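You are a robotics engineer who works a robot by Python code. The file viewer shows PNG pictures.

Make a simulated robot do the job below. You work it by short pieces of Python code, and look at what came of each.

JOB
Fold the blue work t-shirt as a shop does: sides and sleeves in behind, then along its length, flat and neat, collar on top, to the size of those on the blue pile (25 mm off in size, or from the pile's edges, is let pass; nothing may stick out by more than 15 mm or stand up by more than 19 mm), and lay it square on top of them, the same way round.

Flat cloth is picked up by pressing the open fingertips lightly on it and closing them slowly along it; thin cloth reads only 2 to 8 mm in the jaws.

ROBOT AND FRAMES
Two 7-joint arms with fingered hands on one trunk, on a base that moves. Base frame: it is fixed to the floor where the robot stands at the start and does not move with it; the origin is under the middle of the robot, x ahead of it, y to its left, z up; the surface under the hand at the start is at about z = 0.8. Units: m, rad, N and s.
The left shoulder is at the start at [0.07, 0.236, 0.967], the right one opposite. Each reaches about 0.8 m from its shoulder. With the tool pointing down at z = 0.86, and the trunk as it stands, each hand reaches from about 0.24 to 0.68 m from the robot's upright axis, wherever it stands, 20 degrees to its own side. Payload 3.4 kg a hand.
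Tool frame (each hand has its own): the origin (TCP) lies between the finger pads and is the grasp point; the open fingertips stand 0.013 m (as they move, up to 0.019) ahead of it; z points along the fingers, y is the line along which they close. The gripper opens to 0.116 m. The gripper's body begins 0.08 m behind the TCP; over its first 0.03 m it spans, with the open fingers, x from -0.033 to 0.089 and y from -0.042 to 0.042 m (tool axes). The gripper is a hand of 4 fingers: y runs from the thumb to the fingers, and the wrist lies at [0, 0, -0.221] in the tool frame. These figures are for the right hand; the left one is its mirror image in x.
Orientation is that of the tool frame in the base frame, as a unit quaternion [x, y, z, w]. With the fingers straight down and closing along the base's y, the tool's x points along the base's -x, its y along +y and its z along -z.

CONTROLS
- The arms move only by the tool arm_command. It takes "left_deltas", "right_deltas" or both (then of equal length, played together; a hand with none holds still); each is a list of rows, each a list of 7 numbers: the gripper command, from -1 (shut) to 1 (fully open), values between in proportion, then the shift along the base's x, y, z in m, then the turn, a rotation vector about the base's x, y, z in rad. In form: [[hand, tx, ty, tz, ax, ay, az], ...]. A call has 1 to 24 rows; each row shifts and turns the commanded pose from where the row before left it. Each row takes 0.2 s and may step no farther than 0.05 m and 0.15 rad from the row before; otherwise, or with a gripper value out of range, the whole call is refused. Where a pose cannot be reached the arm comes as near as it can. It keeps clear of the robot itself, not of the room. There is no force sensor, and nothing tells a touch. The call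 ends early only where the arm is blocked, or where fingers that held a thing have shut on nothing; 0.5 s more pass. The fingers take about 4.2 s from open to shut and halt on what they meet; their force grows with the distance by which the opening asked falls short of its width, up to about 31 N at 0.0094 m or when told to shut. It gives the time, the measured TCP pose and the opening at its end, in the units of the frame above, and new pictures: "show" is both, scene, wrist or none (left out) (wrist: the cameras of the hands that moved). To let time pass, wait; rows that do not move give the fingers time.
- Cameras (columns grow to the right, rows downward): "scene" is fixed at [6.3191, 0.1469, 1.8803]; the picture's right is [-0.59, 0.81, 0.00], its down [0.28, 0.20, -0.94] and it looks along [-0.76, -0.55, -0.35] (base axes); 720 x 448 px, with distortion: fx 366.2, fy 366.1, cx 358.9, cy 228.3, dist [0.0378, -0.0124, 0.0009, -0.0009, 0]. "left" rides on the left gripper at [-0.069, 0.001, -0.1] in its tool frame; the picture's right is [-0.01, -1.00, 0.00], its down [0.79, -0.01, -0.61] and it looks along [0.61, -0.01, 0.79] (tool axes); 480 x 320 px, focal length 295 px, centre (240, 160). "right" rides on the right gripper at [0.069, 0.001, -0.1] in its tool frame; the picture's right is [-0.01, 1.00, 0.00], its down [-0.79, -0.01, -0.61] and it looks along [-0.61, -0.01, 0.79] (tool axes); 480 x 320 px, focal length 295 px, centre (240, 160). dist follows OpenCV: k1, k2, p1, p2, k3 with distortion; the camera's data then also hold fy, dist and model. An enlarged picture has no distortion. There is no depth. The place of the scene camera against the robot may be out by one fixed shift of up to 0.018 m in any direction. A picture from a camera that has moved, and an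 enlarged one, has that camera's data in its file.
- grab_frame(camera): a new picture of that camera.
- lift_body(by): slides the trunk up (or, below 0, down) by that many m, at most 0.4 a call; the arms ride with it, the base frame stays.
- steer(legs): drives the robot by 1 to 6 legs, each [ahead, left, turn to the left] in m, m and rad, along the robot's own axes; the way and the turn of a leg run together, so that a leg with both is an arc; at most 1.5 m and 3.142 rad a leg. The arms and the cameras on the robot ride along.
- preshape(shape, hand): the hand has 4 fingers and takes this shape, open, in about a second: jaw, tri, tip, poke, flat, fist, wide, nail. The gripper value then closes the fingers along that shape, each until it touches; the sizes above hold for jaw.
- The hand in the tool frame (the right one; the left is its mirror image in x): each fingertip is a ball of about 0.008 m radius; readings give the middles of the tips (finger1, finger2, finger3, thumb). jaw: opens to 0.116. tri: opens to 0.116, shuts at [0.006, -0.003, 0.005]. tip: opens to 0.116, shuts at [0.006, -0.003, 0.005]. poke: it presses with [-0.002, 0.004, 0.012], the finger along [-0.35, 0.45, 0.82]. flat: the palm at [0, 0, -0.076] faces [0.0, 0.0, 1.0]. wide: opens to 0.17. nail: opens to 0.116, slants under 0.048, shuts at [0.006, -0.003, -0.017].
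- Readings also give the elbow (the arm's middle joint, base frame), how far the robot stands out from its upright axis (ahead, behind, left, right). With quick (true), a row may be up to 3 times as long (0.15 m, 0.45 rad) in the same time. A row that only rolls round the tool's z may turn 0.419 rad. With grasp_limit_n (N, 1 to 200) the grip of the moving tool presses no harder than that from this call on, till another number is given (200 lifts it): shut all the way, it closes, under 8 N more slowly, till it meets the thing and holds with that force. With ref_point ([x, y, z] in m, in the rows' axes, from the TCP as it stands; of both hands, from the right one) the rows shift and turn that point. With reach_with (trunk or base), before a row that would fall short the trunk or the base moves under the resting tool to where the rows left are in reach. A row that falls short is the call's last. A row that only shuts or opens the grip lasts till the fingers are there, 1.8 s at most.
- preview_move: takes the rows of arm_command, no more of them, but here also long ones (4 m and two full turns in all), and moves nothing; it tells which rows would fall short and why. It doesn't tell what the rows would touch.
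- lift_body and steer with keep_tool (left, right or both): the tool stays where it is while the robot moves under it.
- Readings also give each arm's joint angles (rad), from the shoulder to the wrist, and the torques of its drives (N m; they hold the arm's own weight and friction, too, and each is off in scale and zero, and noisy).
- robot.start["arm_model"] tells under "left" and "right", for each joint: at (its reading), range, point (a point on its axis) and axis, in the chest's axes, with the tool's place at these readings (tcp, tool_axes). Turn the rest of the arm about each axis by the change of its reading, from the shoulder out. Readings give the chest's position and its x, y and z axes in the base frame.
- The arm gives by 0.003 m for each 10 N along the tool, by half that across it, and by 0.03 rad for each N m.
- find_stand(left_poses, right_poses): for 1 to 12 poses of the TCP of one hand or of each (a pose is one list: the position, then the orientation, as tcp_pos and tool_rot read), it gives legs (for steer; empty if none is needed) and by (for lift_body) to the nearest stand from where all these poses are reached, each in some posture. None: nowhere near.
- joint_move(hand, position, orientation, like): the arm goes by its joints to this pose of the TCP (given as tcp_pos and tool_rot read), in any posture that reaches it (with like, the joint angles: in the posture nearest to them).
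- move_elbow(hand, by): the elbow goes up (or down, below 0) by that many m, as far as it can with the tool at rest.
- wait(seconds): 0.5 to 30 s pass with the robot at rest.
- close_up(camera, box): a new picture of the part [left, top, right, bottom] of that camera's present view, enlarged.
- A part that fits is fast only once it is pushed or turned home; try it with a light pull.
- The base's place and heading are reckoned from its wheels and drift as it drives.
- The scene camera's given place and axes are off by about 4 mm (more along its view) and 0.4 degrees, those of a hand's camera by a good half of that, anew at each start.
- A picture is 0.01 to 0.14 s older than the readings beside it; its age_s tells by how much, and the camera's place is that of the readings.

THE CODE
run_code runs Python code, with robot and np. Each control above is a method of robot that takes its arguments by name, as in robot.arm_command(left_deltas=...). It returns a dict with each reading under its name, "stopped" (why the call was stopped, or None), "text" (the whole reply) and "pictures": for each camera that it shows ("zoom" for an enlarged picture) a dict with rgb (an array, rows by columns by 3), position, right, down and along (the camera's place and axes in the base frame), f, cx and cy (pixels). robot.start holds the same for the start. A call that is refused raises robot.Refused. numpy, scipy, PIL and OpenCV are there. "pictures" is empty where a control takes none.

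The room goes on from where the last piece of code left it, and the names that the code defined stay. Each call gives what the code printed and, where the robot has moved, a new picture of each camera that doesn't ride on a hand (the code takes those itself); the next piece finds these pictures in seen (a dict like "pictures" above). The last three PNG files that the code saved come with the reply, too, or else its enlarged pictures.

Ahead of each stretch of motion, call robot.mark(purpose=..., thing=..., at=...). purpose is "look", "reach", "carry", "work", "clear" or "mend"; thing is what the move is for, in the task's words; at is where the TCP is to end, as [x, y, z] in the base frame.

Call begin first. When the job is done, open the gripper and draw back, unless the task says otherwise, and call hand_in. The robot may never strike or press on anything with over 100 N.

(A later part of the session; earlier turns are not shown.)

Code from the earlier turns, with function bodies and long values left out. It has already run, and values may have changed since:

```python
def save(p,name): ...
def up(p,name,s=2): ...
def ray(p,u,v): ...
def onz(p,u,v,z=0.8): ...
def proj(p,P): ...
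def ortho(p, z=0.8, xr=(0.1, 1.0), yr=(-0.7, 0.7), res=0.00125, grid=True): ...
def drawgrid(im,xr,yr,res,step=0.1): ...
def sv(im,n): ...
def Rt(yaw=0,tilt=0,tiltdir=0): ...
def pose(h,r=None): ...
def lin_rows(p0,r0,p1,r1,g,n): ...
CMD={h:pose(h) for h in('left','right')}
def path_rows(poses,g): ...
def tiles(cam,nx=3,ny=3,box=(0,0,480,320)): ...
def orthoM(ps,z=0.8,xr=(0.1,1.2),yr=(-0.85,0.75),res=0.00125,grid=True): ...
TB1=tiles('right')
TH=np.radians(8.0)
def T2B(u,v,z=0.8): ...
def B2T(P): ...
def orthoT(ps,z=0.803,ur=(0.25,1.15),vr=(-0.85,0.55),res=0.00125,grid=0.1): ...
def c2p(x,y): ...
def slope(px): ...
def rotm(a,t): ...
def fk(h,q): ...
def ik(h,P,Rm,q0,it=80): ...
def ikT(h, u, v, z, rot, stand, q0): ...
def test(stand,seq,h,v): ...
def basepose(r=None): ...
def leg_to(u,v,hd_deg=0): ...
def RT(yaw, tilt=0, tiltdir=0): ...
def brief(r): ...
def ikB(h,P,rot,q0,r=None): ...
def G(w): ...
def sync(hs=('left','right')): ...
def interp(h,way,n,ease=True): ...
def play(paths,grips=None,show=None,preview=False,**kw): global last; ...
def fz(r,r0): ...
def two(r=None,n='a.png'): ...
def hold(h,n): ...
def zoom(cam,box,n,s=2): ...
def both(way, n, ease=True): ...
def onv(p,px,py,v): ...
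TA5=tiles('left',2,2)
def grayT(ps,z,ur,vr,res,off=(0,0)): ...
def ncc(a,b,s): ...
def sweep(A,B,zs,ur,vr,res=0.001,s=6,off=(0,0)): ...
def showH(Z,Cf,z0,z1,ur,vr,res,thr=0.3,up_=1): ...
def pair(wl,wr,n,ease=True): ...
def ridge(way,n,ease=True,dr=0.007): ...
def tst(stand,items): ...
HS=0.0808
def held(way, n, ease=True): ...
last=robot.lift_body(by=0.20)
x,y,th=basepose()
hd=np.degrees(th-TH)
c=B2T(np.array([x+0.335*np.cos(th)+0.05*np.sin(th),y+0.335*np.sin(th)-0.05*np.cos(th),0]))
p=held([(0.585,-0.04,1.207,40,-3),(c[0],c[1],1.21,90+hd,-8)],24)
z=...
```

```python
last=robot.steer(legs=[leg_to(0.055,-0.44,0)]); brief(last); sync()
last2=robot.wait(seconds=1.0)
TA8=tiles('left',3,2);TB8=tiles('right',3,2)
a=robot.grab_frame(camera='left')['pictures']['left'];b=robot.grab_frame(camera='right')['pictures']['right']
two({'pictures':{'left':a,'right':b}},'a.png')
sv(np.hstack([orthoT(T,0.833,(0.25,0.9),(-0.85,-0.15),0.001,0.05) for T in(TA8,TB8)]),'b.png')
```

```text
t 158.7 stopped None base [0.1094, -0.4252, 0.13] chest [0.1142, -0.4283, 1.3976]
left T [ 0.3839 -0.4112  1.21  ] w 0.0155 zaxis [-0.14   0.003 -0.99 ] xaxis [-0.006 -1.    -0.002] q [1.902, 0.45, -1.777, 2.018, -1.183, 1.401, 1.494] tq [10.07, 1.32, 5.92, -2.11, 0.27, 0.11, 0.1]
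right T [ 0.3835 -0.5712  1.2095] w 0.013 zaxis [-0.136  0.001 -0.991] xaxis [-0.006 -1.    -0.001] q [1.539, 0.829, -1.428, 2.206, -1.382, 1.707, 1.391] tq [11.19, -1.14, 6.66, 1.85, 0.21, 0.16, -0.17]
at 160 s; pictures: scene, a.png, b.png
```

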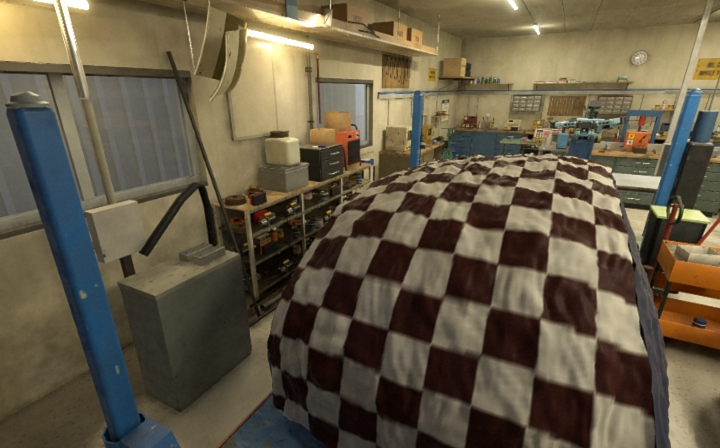

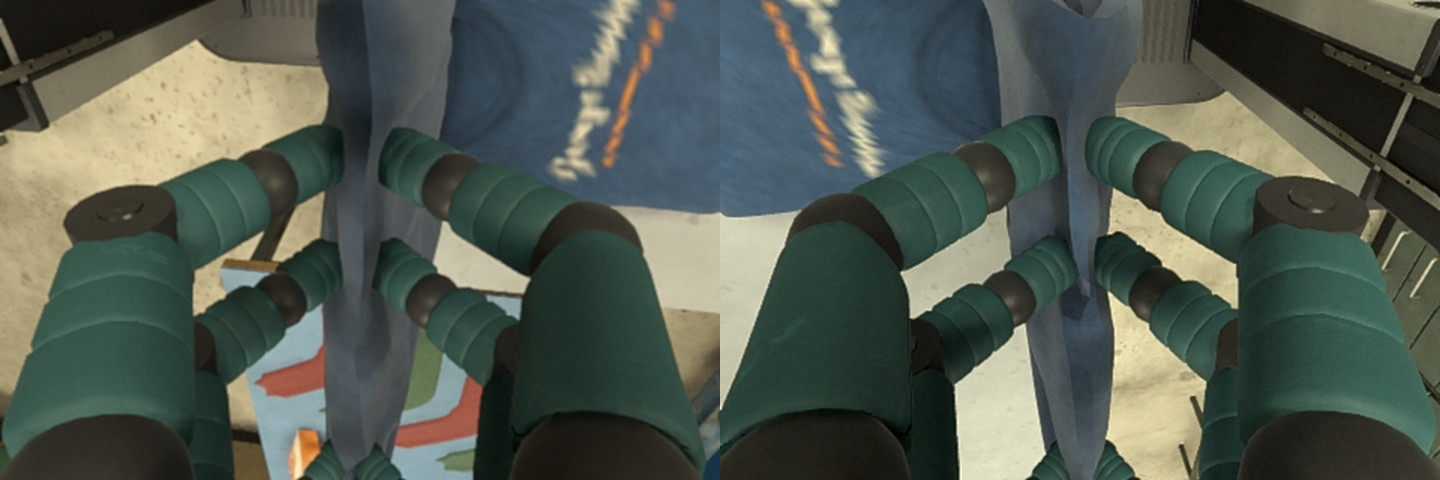

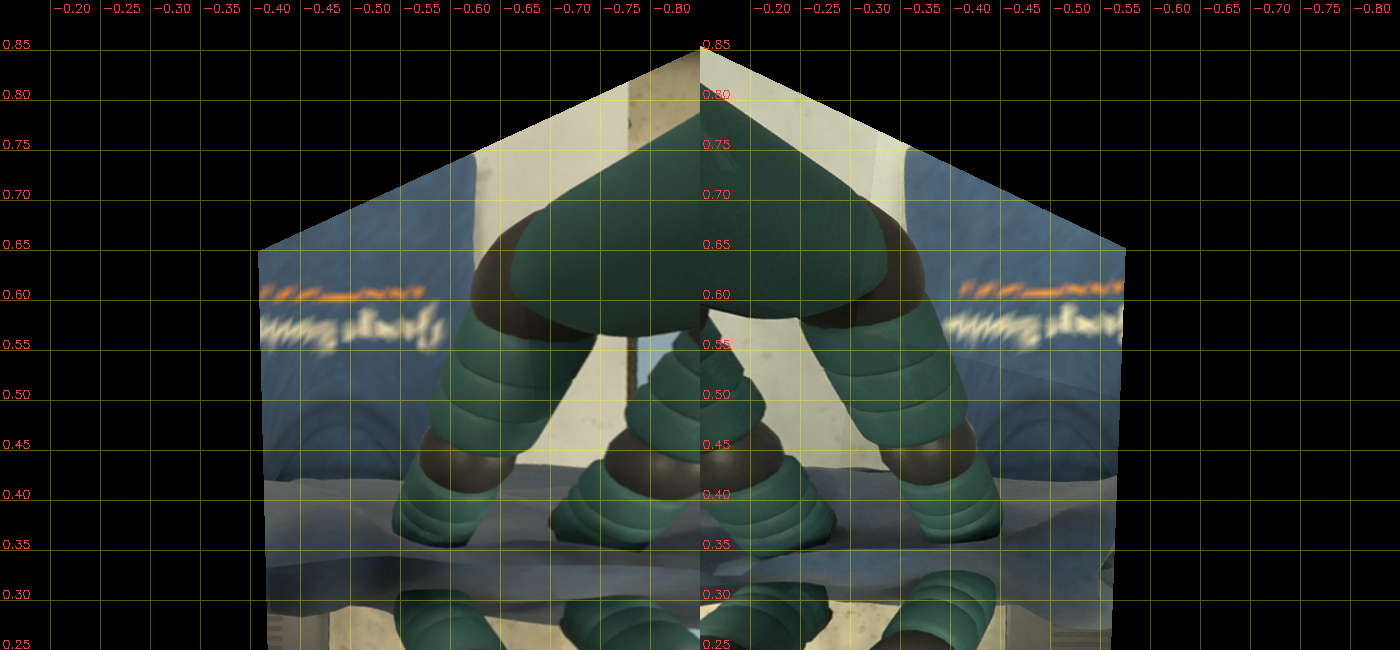

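```python
VC=-0.490
p=held([(0.366,VC,1.175,90,-8),(0.376,VC,1.146,90,-8),(0.425,VC,1.134,90,-8),(0.475,VC,1.113,90,-8),(0.515,VC,1.08,90,-8)],22)
if play(p,preview=True):
    robot.mark(purpose='carry',thing='blue work t-shirt, lay it on the blue pile',at=list(T2B(0.745,-0.41,0.86)))
    play(p,show='wrist'); two()
    sv(np.hstack([orthoT(last['pictures'][h],0.84,(0.25,0.9),(-0.85,-0.15),0.001,0.05) for h in('left','right')]),'b.png')
```

```text
every row is in reach
t 166.1 stopped None base [0.1094, -0.4252, 0.13] chest [0.1151, -0.4238, 1.3976]
left T [ 0.5153 -0.4053  1.0797] w 0.0155 zaxis [-0.14  0.   -0.99] xaxis [-0.002 -1.     0.   ] q [1.604, 0.267, -1.922, 1.41, -1.351, 1.3, 1.093] tq [13.35, 1.04, 6.12, -1.03, 0.16, 0.17, 0.07]
right T [ 0.5148 -0.5689  1.0806] w 0.013 zaxis [-0.137 -0.    -0.991] xaxis [ 0.001 -1.     0.   ] q [1.344, 0.599, -1.567, 1.588, -1.649, 1.525, 0.983] tq [14.23, -0.51, 7.1, 3.1, 0.04, 0.36, -0.21]
at 166 s; pictures: scene, a.png, b.png
```

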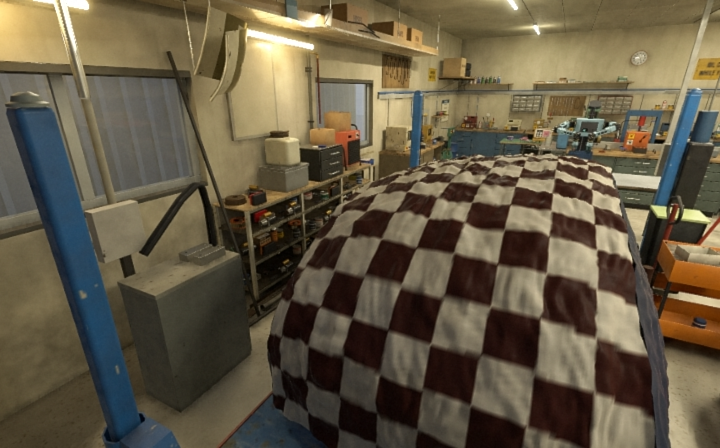

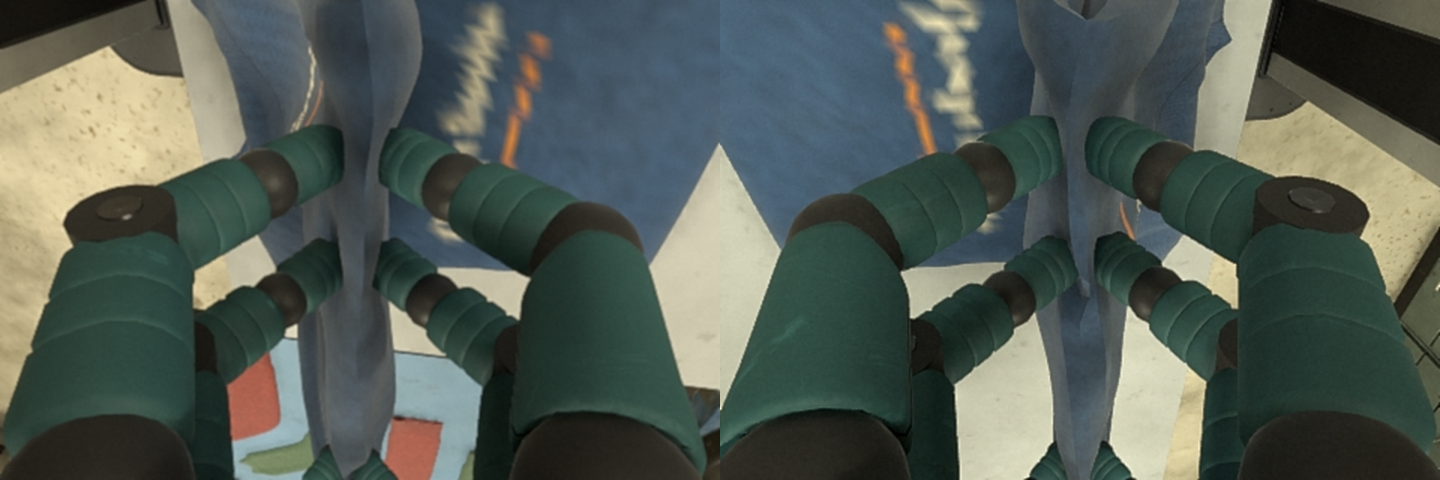

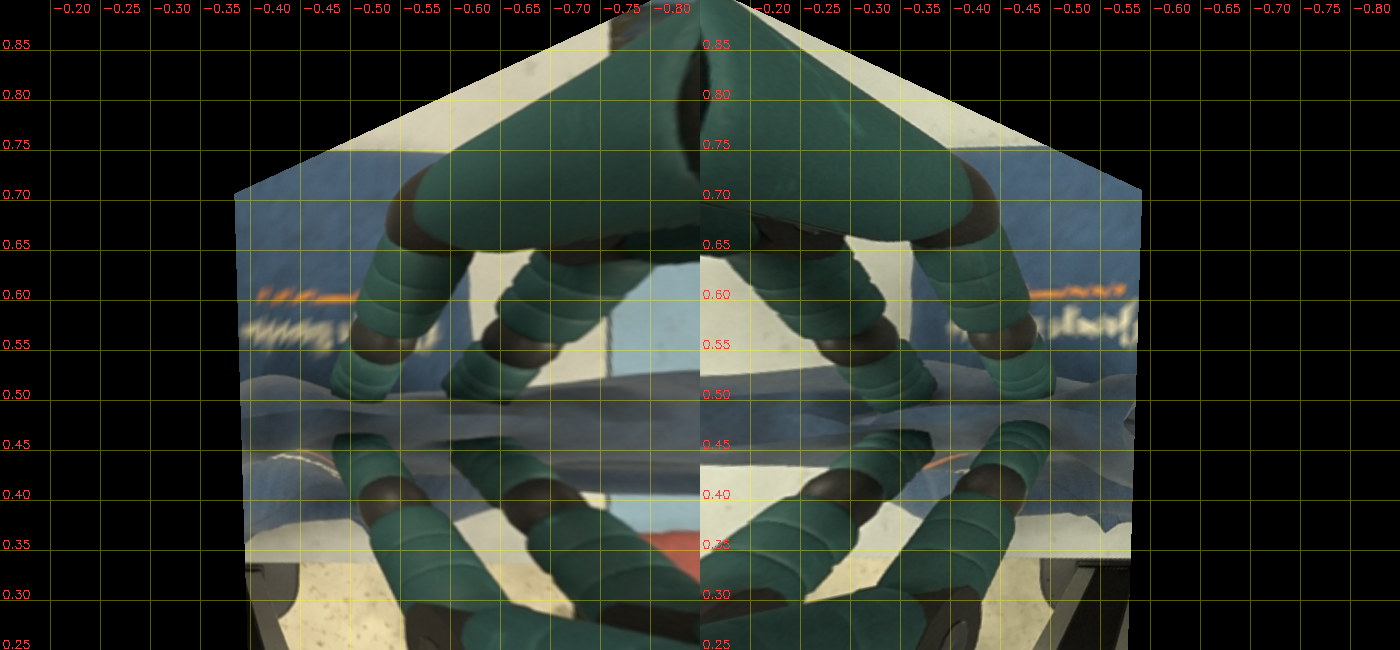

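```python
last=robot.steer(legs=[leg_to(0.215,-0.435,0)],keep_tool='both'); brief(last)
if not last['stopped']:
    last=robot.lift_body(by=-0.15,keep_tool='both'); brief(last)
a=robot.grab_frame(camera='left')['pictures']['left'];b=robot.grab_frame(camera='right')['pictures']['right']
two({'pictures':{'left':a,'right':b}},'a.png')
sv(np.hstack([orthoT(T,0.833,(0.25,0.9),(-0.85,-0.15),0.001,0.05) for T in(a,b)]),'b.png')
```

```text
t 170.5 stopped None base [0.2794, -0.4029, 0.142] chest [0.2814, -0.4012, 1.3977]
left T [ 0.5187 -0.4061  1.0795] w 0.0155 zaxis [-0.137 -0.001 -0.991] xaxis [ 0.004 -1.     0.   ] q [1.686, 0.372, -1.997, 2.075, -1.517, 1.169, 1.644] tq [9.2, 0.48, 5.75, -0.64, 0.3, 0.21, 0.06]
right T [ 0.5184 -0.5694  1.0804] w 0.013 zaxis [-0.139 -0.002 -0.99 ] xaxis [ 0.001 -1.     0.002] q [1.283, 0.876, -1.644, 2.285, -1.768, 1.494, 1.421] tq [10.15, 0.55, 6.23, 3.83, 0.22, 0.41, -0.24]
t 173.3 stopped None base [0.2794, -0.4029, 0.142] chest [0.2817, -0.4009, 1.2491]
left T [ 0.5192 -0.4058  1.0796] w 0.0155 zaxis [-0.137 -0.001 -0.991] xaxis [ 0.004 -1.     0.   ] q [1.92, 0.463, -1.703, 2.121, -1.154, 1.428, 1.6] tq [9.05, 0.56, 6.01, -2.24, 0.24, 0.22, 0.1]
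right T [ 0.5187 -0.5695  1.0805] w 0.013 zaxis [-0.139 -0.002 -0.99 ] xaxis [ 0.001 -1.     0.002] q [1.546, 0.876, -1.353, 2.335, -1.306, 1.738, 1.489] tq [9.48, -0.9, 6.17, 1.14, 0.14, 0.39, -0.2]
at 173 s; pictures: scene, a.png, b.png
```

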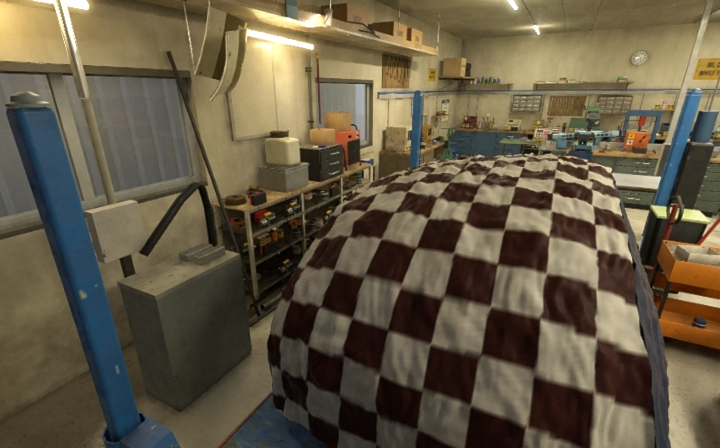

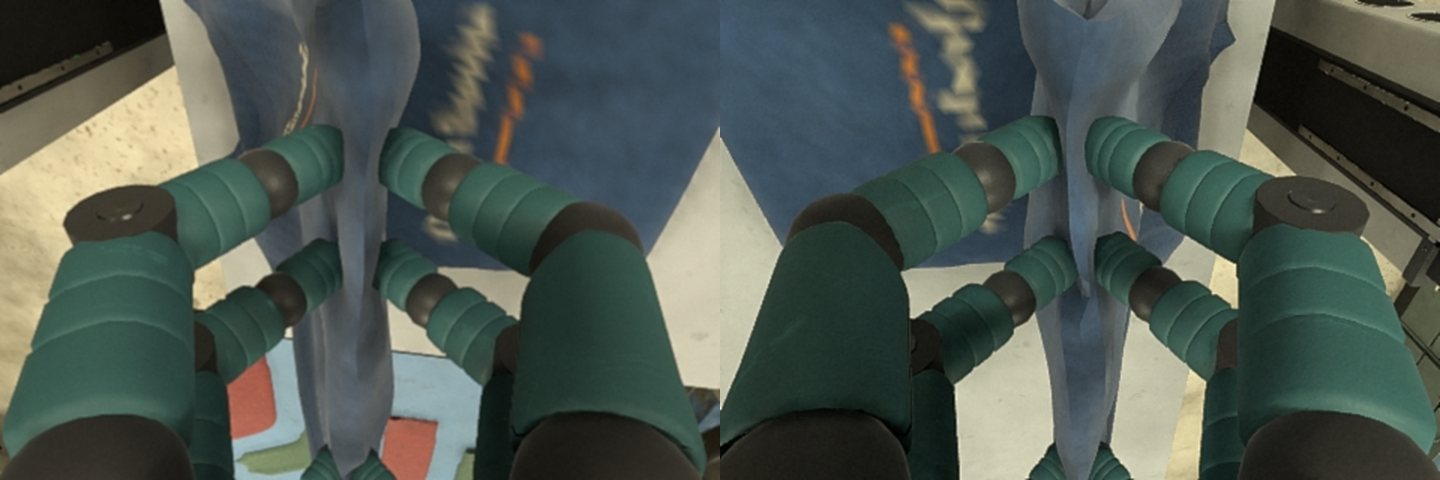

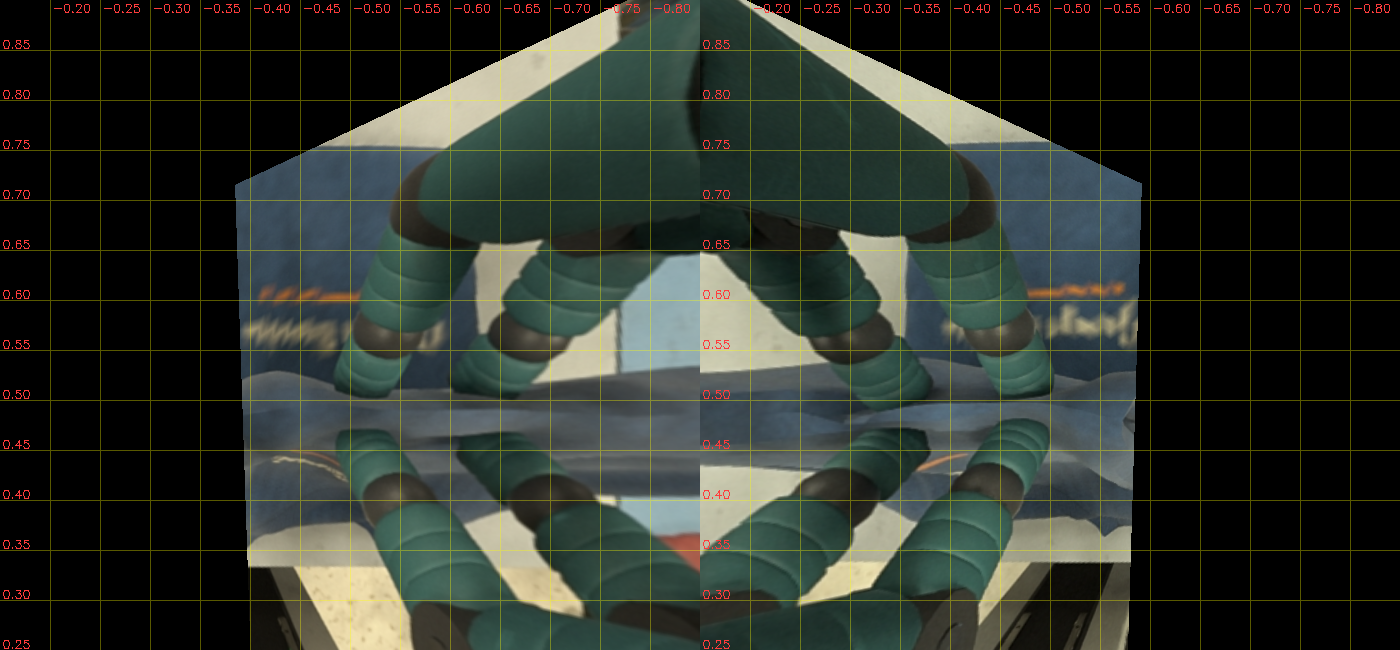

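```python
sync(); HS=0.0815
p=held([(0.56,VC,1.052,90,-8),(0.62,VC,0.995,90,-8),(0.675,VC,0.937,90,-8)],16)
if play(p,preview=True):
    play(p,show='wrist'); two()
    sv(np.hstack([orthoT(last['pictures'][h],0.845,(0.25,0.9),(-0.85,-0.15),0.001,0.05) for h in('left','right')]),'b.png')
```

```text
every row is in reach
t 177.3 stopped None base [0.2794, -0.4029, 0.142] chest [0.2828, -0.4007, 1.2491]
left T [ 0.6754 -0.4086  0.9363] w 0.0155 zaxis [-0.14 -0.   -0.99] xaxis [ 0.001 -1.     0.   ] q [1.597, 0.265, -1.892, 1.443, -1.372, 1.319, 1.127] tq [12.62, 0.12, 6.15, -1.13, 0.04, 0.0, 0.14]
right T [ 0.6749 -0.571   0.9366] w 0.013 zaxis [-0.142 -0.001 -0.99 ] xaxis [ 0.001 -1.     0.001] q [1.328, 0.642, -1.539, 1.651, -1.658, 1.548, 1.009] tq [13.33, 0.22, 7.05, 3.6, -0.06, 0.12, -0.15]
at 177 s; pictures: scene, a.png, b.png
```

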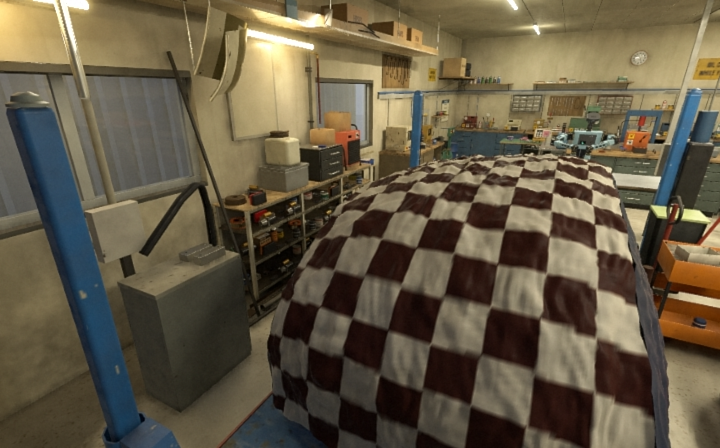

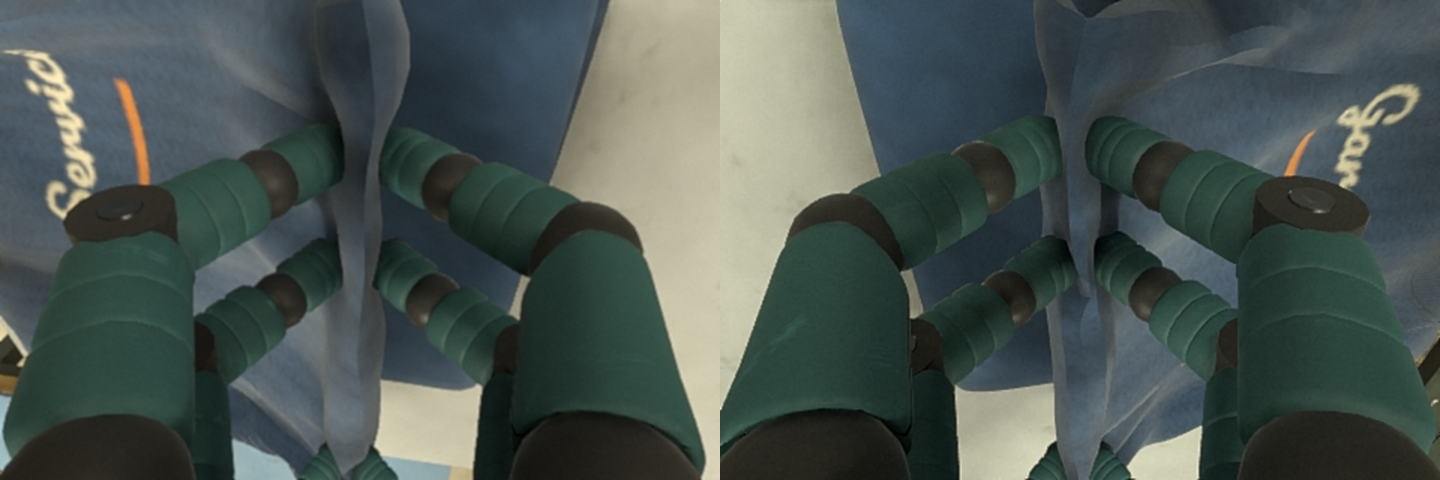

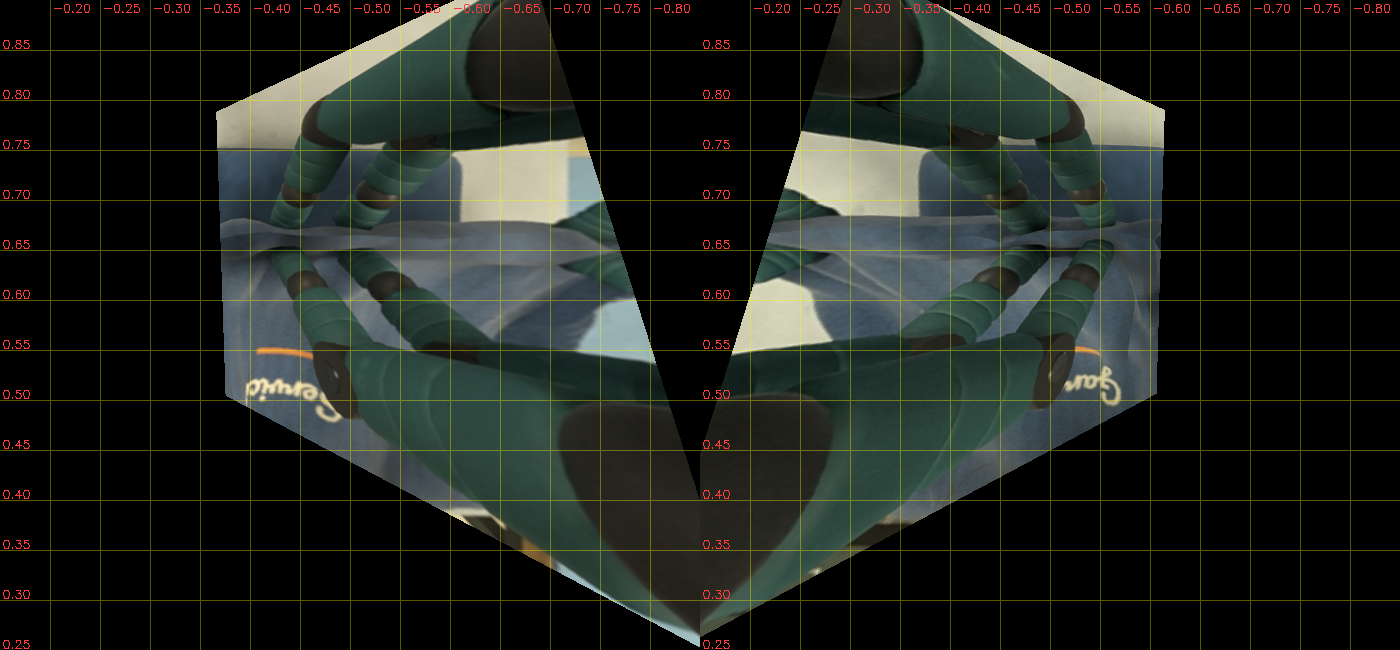

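```python
p=held([(0.712,VC,0.897,90,-9),(0.733,VC,0.874,90,-10),(0.741,VC,0.862,90,-10)],10)
if play(p,preview=True):
    play(p,show='wrist'); two()
    sv(np.hstack([orthoT(last['pictures'][h],0.85,(0.4,0.9),(-0.85,-0.15),0.001,0.05) for h in('left','right')]),'b.png')
```

```text
every row is in reach
t 179.8 stopped None base [0.2794, -0.4029, 0.142] chest [0.2815, -0.4007, 1.2492]
left T [ 0.7403 -0.4086  0.8627] w 0.0155 zaxis [-0.176  0.003 -0.984] xaxis [-0.003 -1.    -0.002] q [1.377, -0.002, -1.895, 0.777, -1.349, 1.332, 0.749] tq [12.58, -0.65, 3.92, -1.96, -0.15, -0.26, 0.06]
right T [ 0.74   -0.5707  0.8626] w 0.013 zaxis [-0.177 -0.    -0.984] xaxis [ 0.001 -1.     0.   ] q [1.239, 0.379, -1.569, 1.084, -1.674, 1.454, 0.712] tq [14.85, -0.79, 5.38, 2.27, -0.53, -0.27, -0.19]
at 180 s; pictures: scene, a.png, b.png
```

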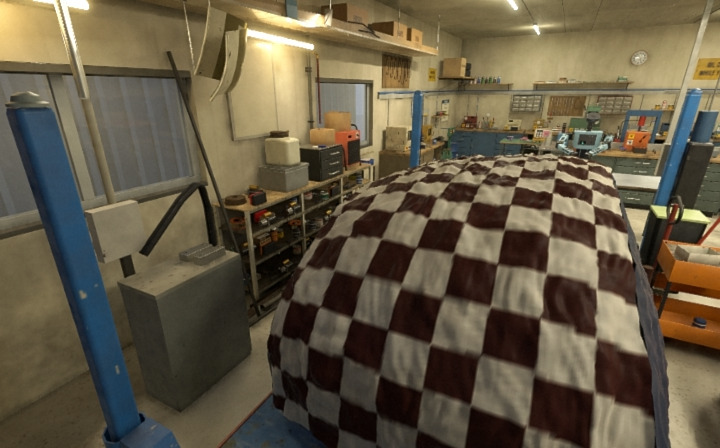

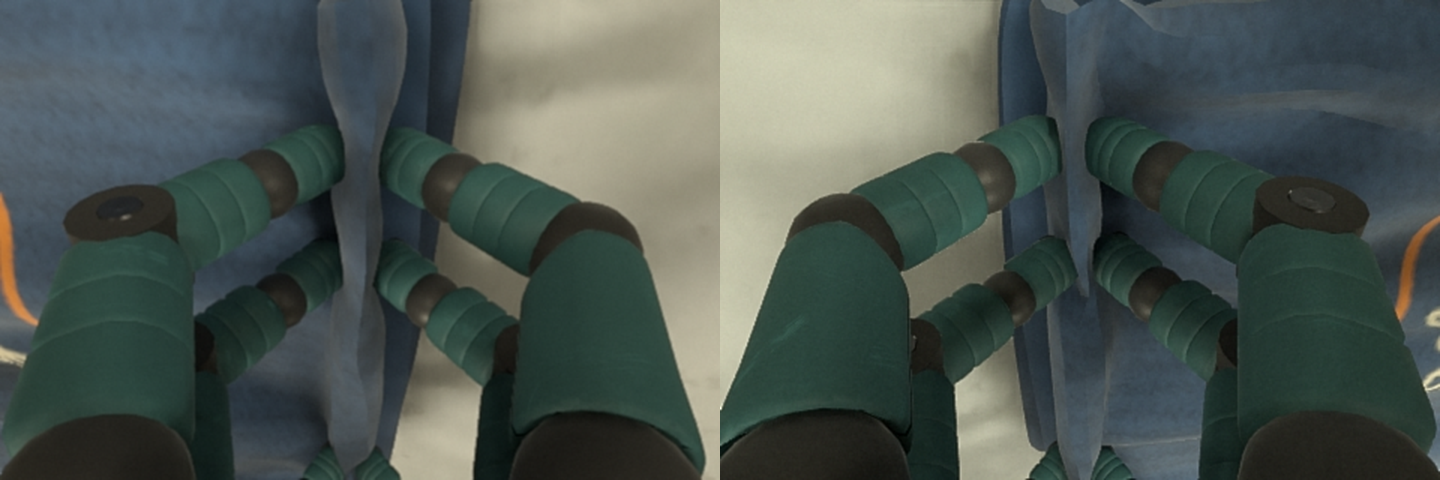

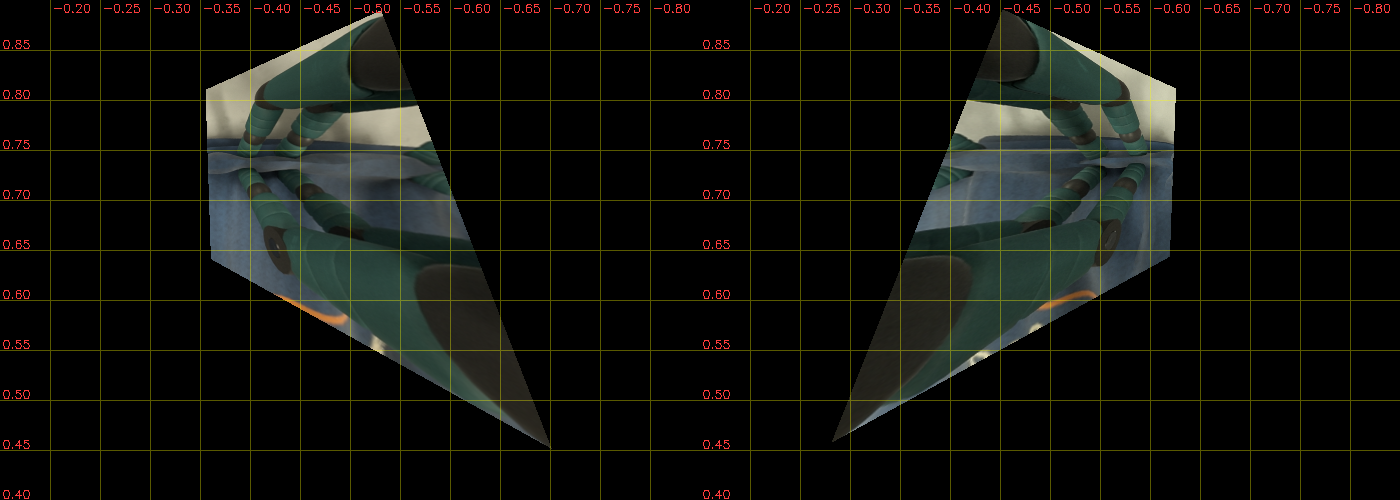

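```python
robot.mark(purpose='clear',thing='blue work t-shirt, let go on the pile',at=list(T2B(0.76,-0.41,0.865)))
p=held([(0.761,VC,0.864,90,-4)],7,False)
if play(p,preview=True):
    play(p,{h:G(0.045) for h in p},show='wrist'); two(n='a.png')
```

```text
every row is in reach
t 181.7 stopped None base [0.2794, -0.4029, 0.142] chest [0.2829, -0.4007, 1.2491]
left T [ 0.7607 -0.409   0.8633] w 0.0461 zaxis [-0.071  0.002 -0.997] xaxis [-0.001 -1.    -0.002] q [1.401, 0.021, -1.918, 0.836, -1.41, 1.244, 0.805] tq [14.06, -0.42, 4.11, -1.03, -0.02, -0.06, 0.03]
right T [ 0.7608 -0.5711  0.8634] w 0.0457 zaxis [-0.072 -0.002 -0.997] xaxis [-0.001 -1.     0.002] q [1.25, 0.398, -1.578, 1.122, -1.738, 1.377, 0.744] tq [15.13, -0.07, 5.85, 3.37, -0.12, 0.01, -0.05]
at 182 s; pictures: scene, a.png
```

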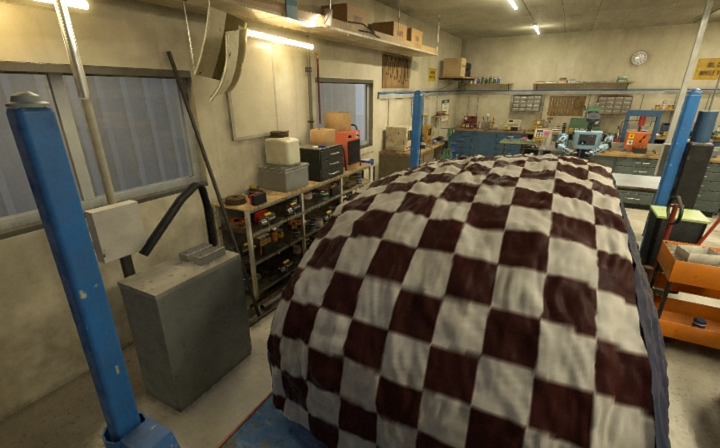

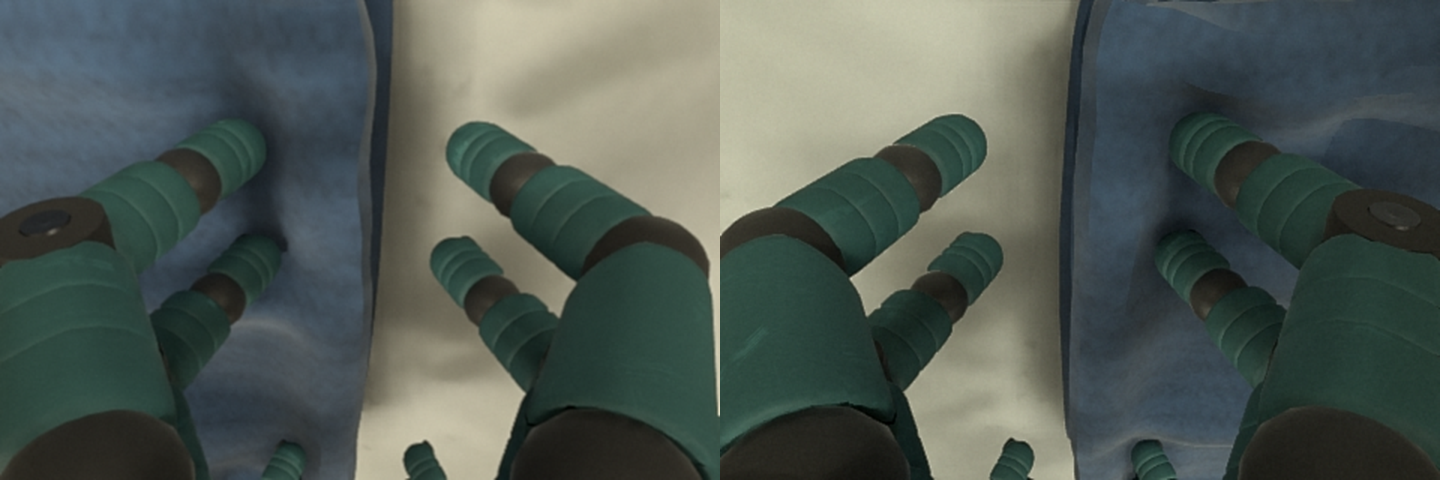

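```python
p=pair([(0.757,-0.407,0.91,-2),(0.66,-0.37,1.05,0),(0.585,-0.335,1.10,0)],[(0.757,-0.573,0.91,-2),(0.66,-0.61,1.05,0),(0.585,-0.645,1.10,0)],16)
if play(p,preview=True):
    robot.mark(purpose='clear',thing='blue work t-shirt',at=list(T2B(0.585,-0.335,1.10)))
    play(p,{h:[G(0.045)]*2+[1.0]*14 for h in p},show='wrist'); two(n='a.png')
    TA9=tiles('left',4,3,(70,0,410,240));TB9=tiles('right',4,3,(70,0,410,240))
    sv(np.hstack([orthoT(T,0.85,(0.35,0.82),(-0.68,-0.30),0.0005,0.05) for T in(TA9,TB9)]),'b.png')
```

```text
every row is in reach
t 185.3 stopped None base [0.2794, -0.4029, 0.142] chest [0.2811, -0.4008, 1.2475]
left T [ 0.5849 -0.335   1.0997] w 0.1152 zaxis [-0.    -0.003 -1.   ] xaxis [ 0.002 -1.     0.003] q [2.009, 0.71, -1.759, 2.131, -1.239, 1.484, 1.375] tq [9.28, 0.04, 5.73, -2.44, 0.13, 0.12, -0.05]
right T [ 0.5846 -0.645   1.0997] w 0.1152 zaxis [ 0.     0.003 -1.   ] xaxis [ 0.    -1.    -0.003] q [1.604, 1.115, -1.34, 2.248, -1.395, 1.761, 1.154] tq [9.68, -0.61, 6.45, 0.58, 0.09, 0.17, -0.14]
at 185 s; pictures: scene, a.png, b.png
```

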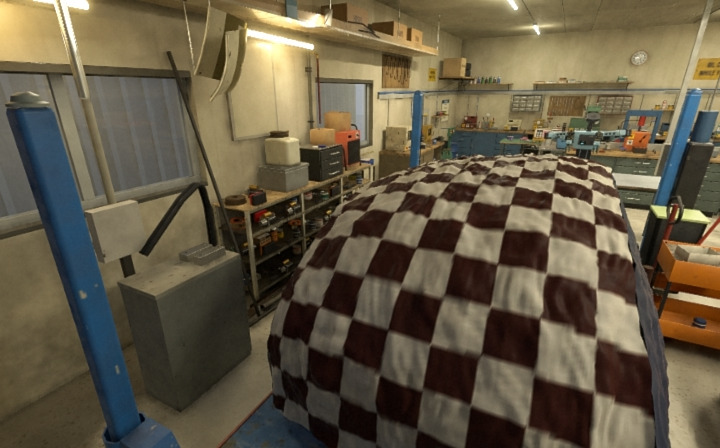

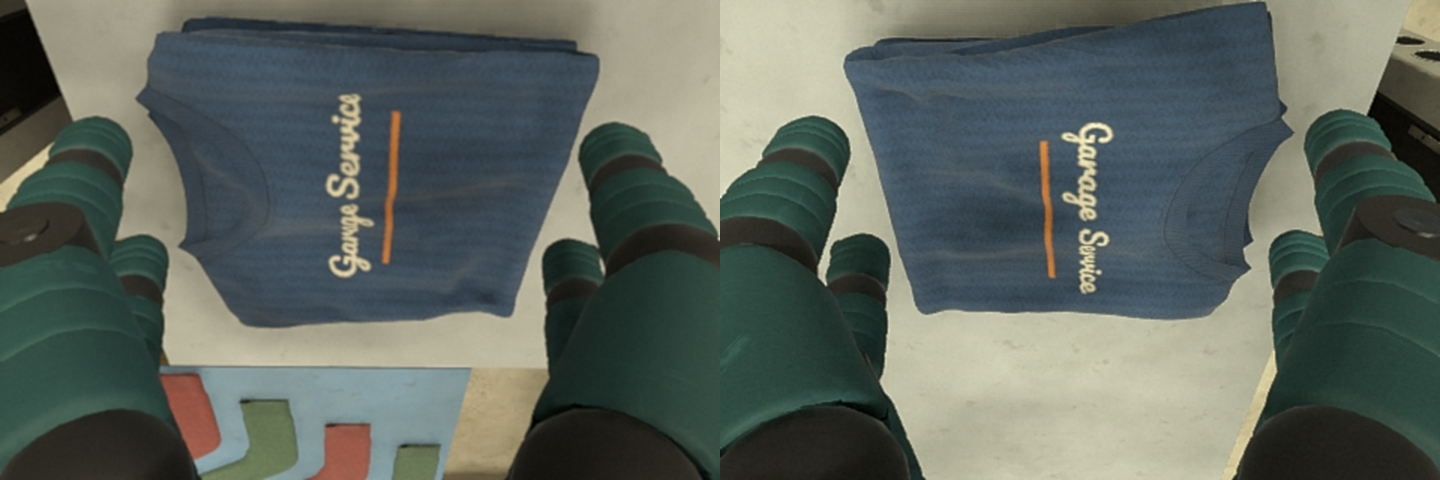

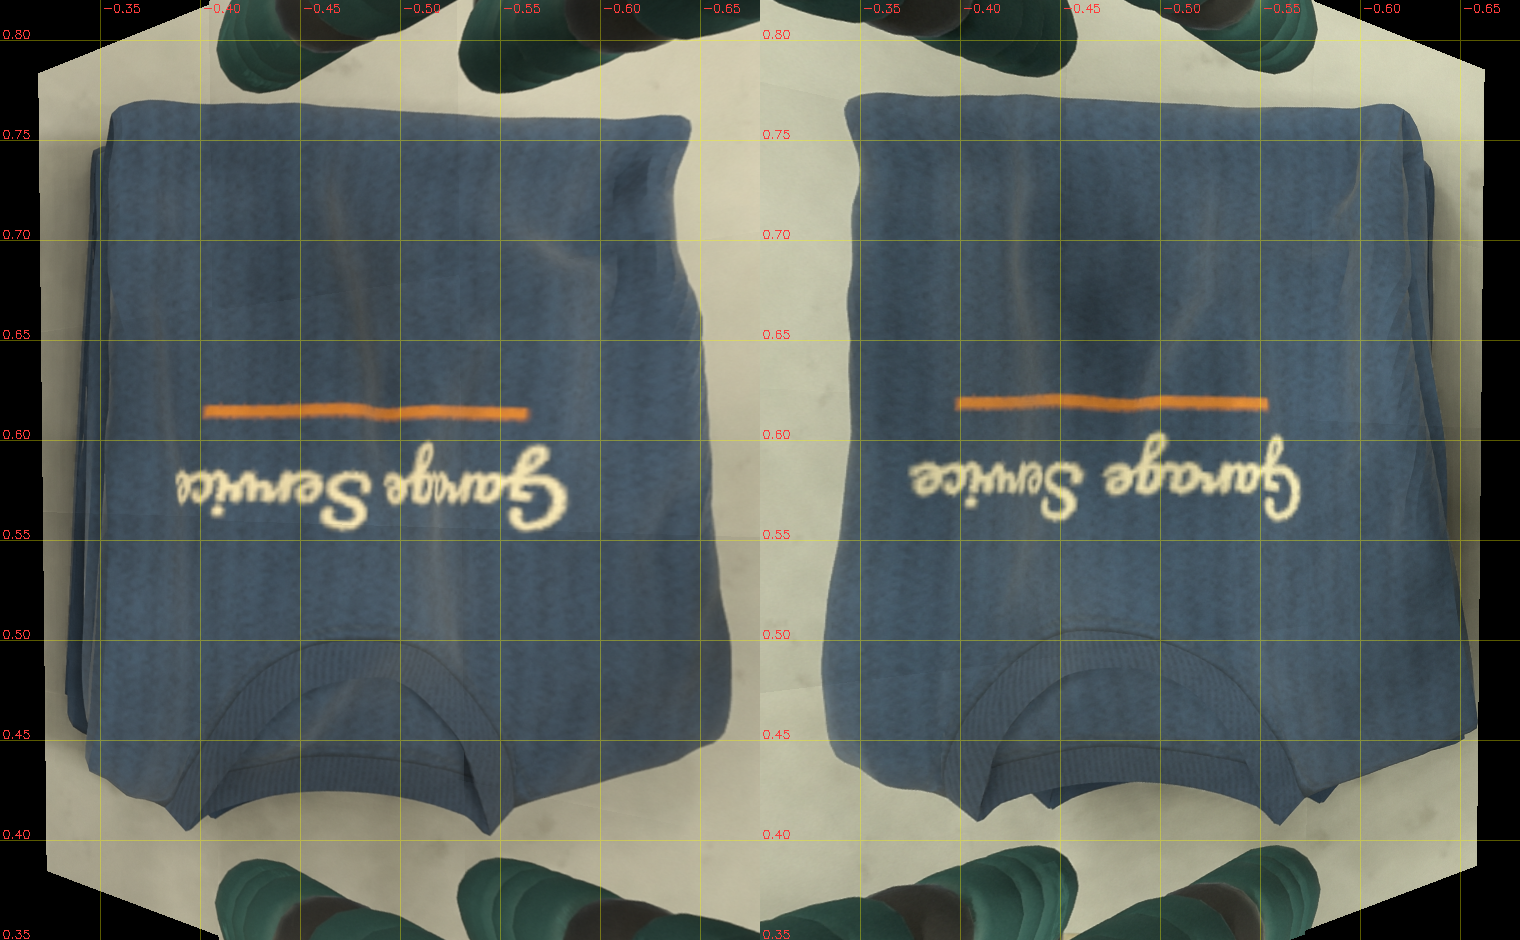

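```python
ur,vr=(0.38,0.80),(-0.68,-0.32)
for du in (0.003,0.004,0.005,0.006):
    a=[ncc(grayT(TA9,z,(0.52,0.72),(-0.58,-0.4),0.001),grayT(TB9,z,(0.52,0.72),(-0.58,-0.4),0.001,(du,0)),6) for z in np.arange(0.835,0.88,0.001)]
    print(du,np.max(a,0).mean())
Z,Cf=sweep(TA9,TB9,np.arange(0.82,0.89,0.0007),ur,vr,0.0007,6,(0.0047,0))
sv(showH(Z,Cf,0.83,0.88,ur,vr,0.0007,0.3,2),'a.png')
zoom('right',[240,0,400,106],'b.png',3);zoom('left',[80,0,240,106],'c.png',3);
```

```text
0.003 0.5104019
0.004 0.6107733
0.005 0.6236538
0.006 0.5233189
at 185 s; pictures: a.png, b.png, c.png
```

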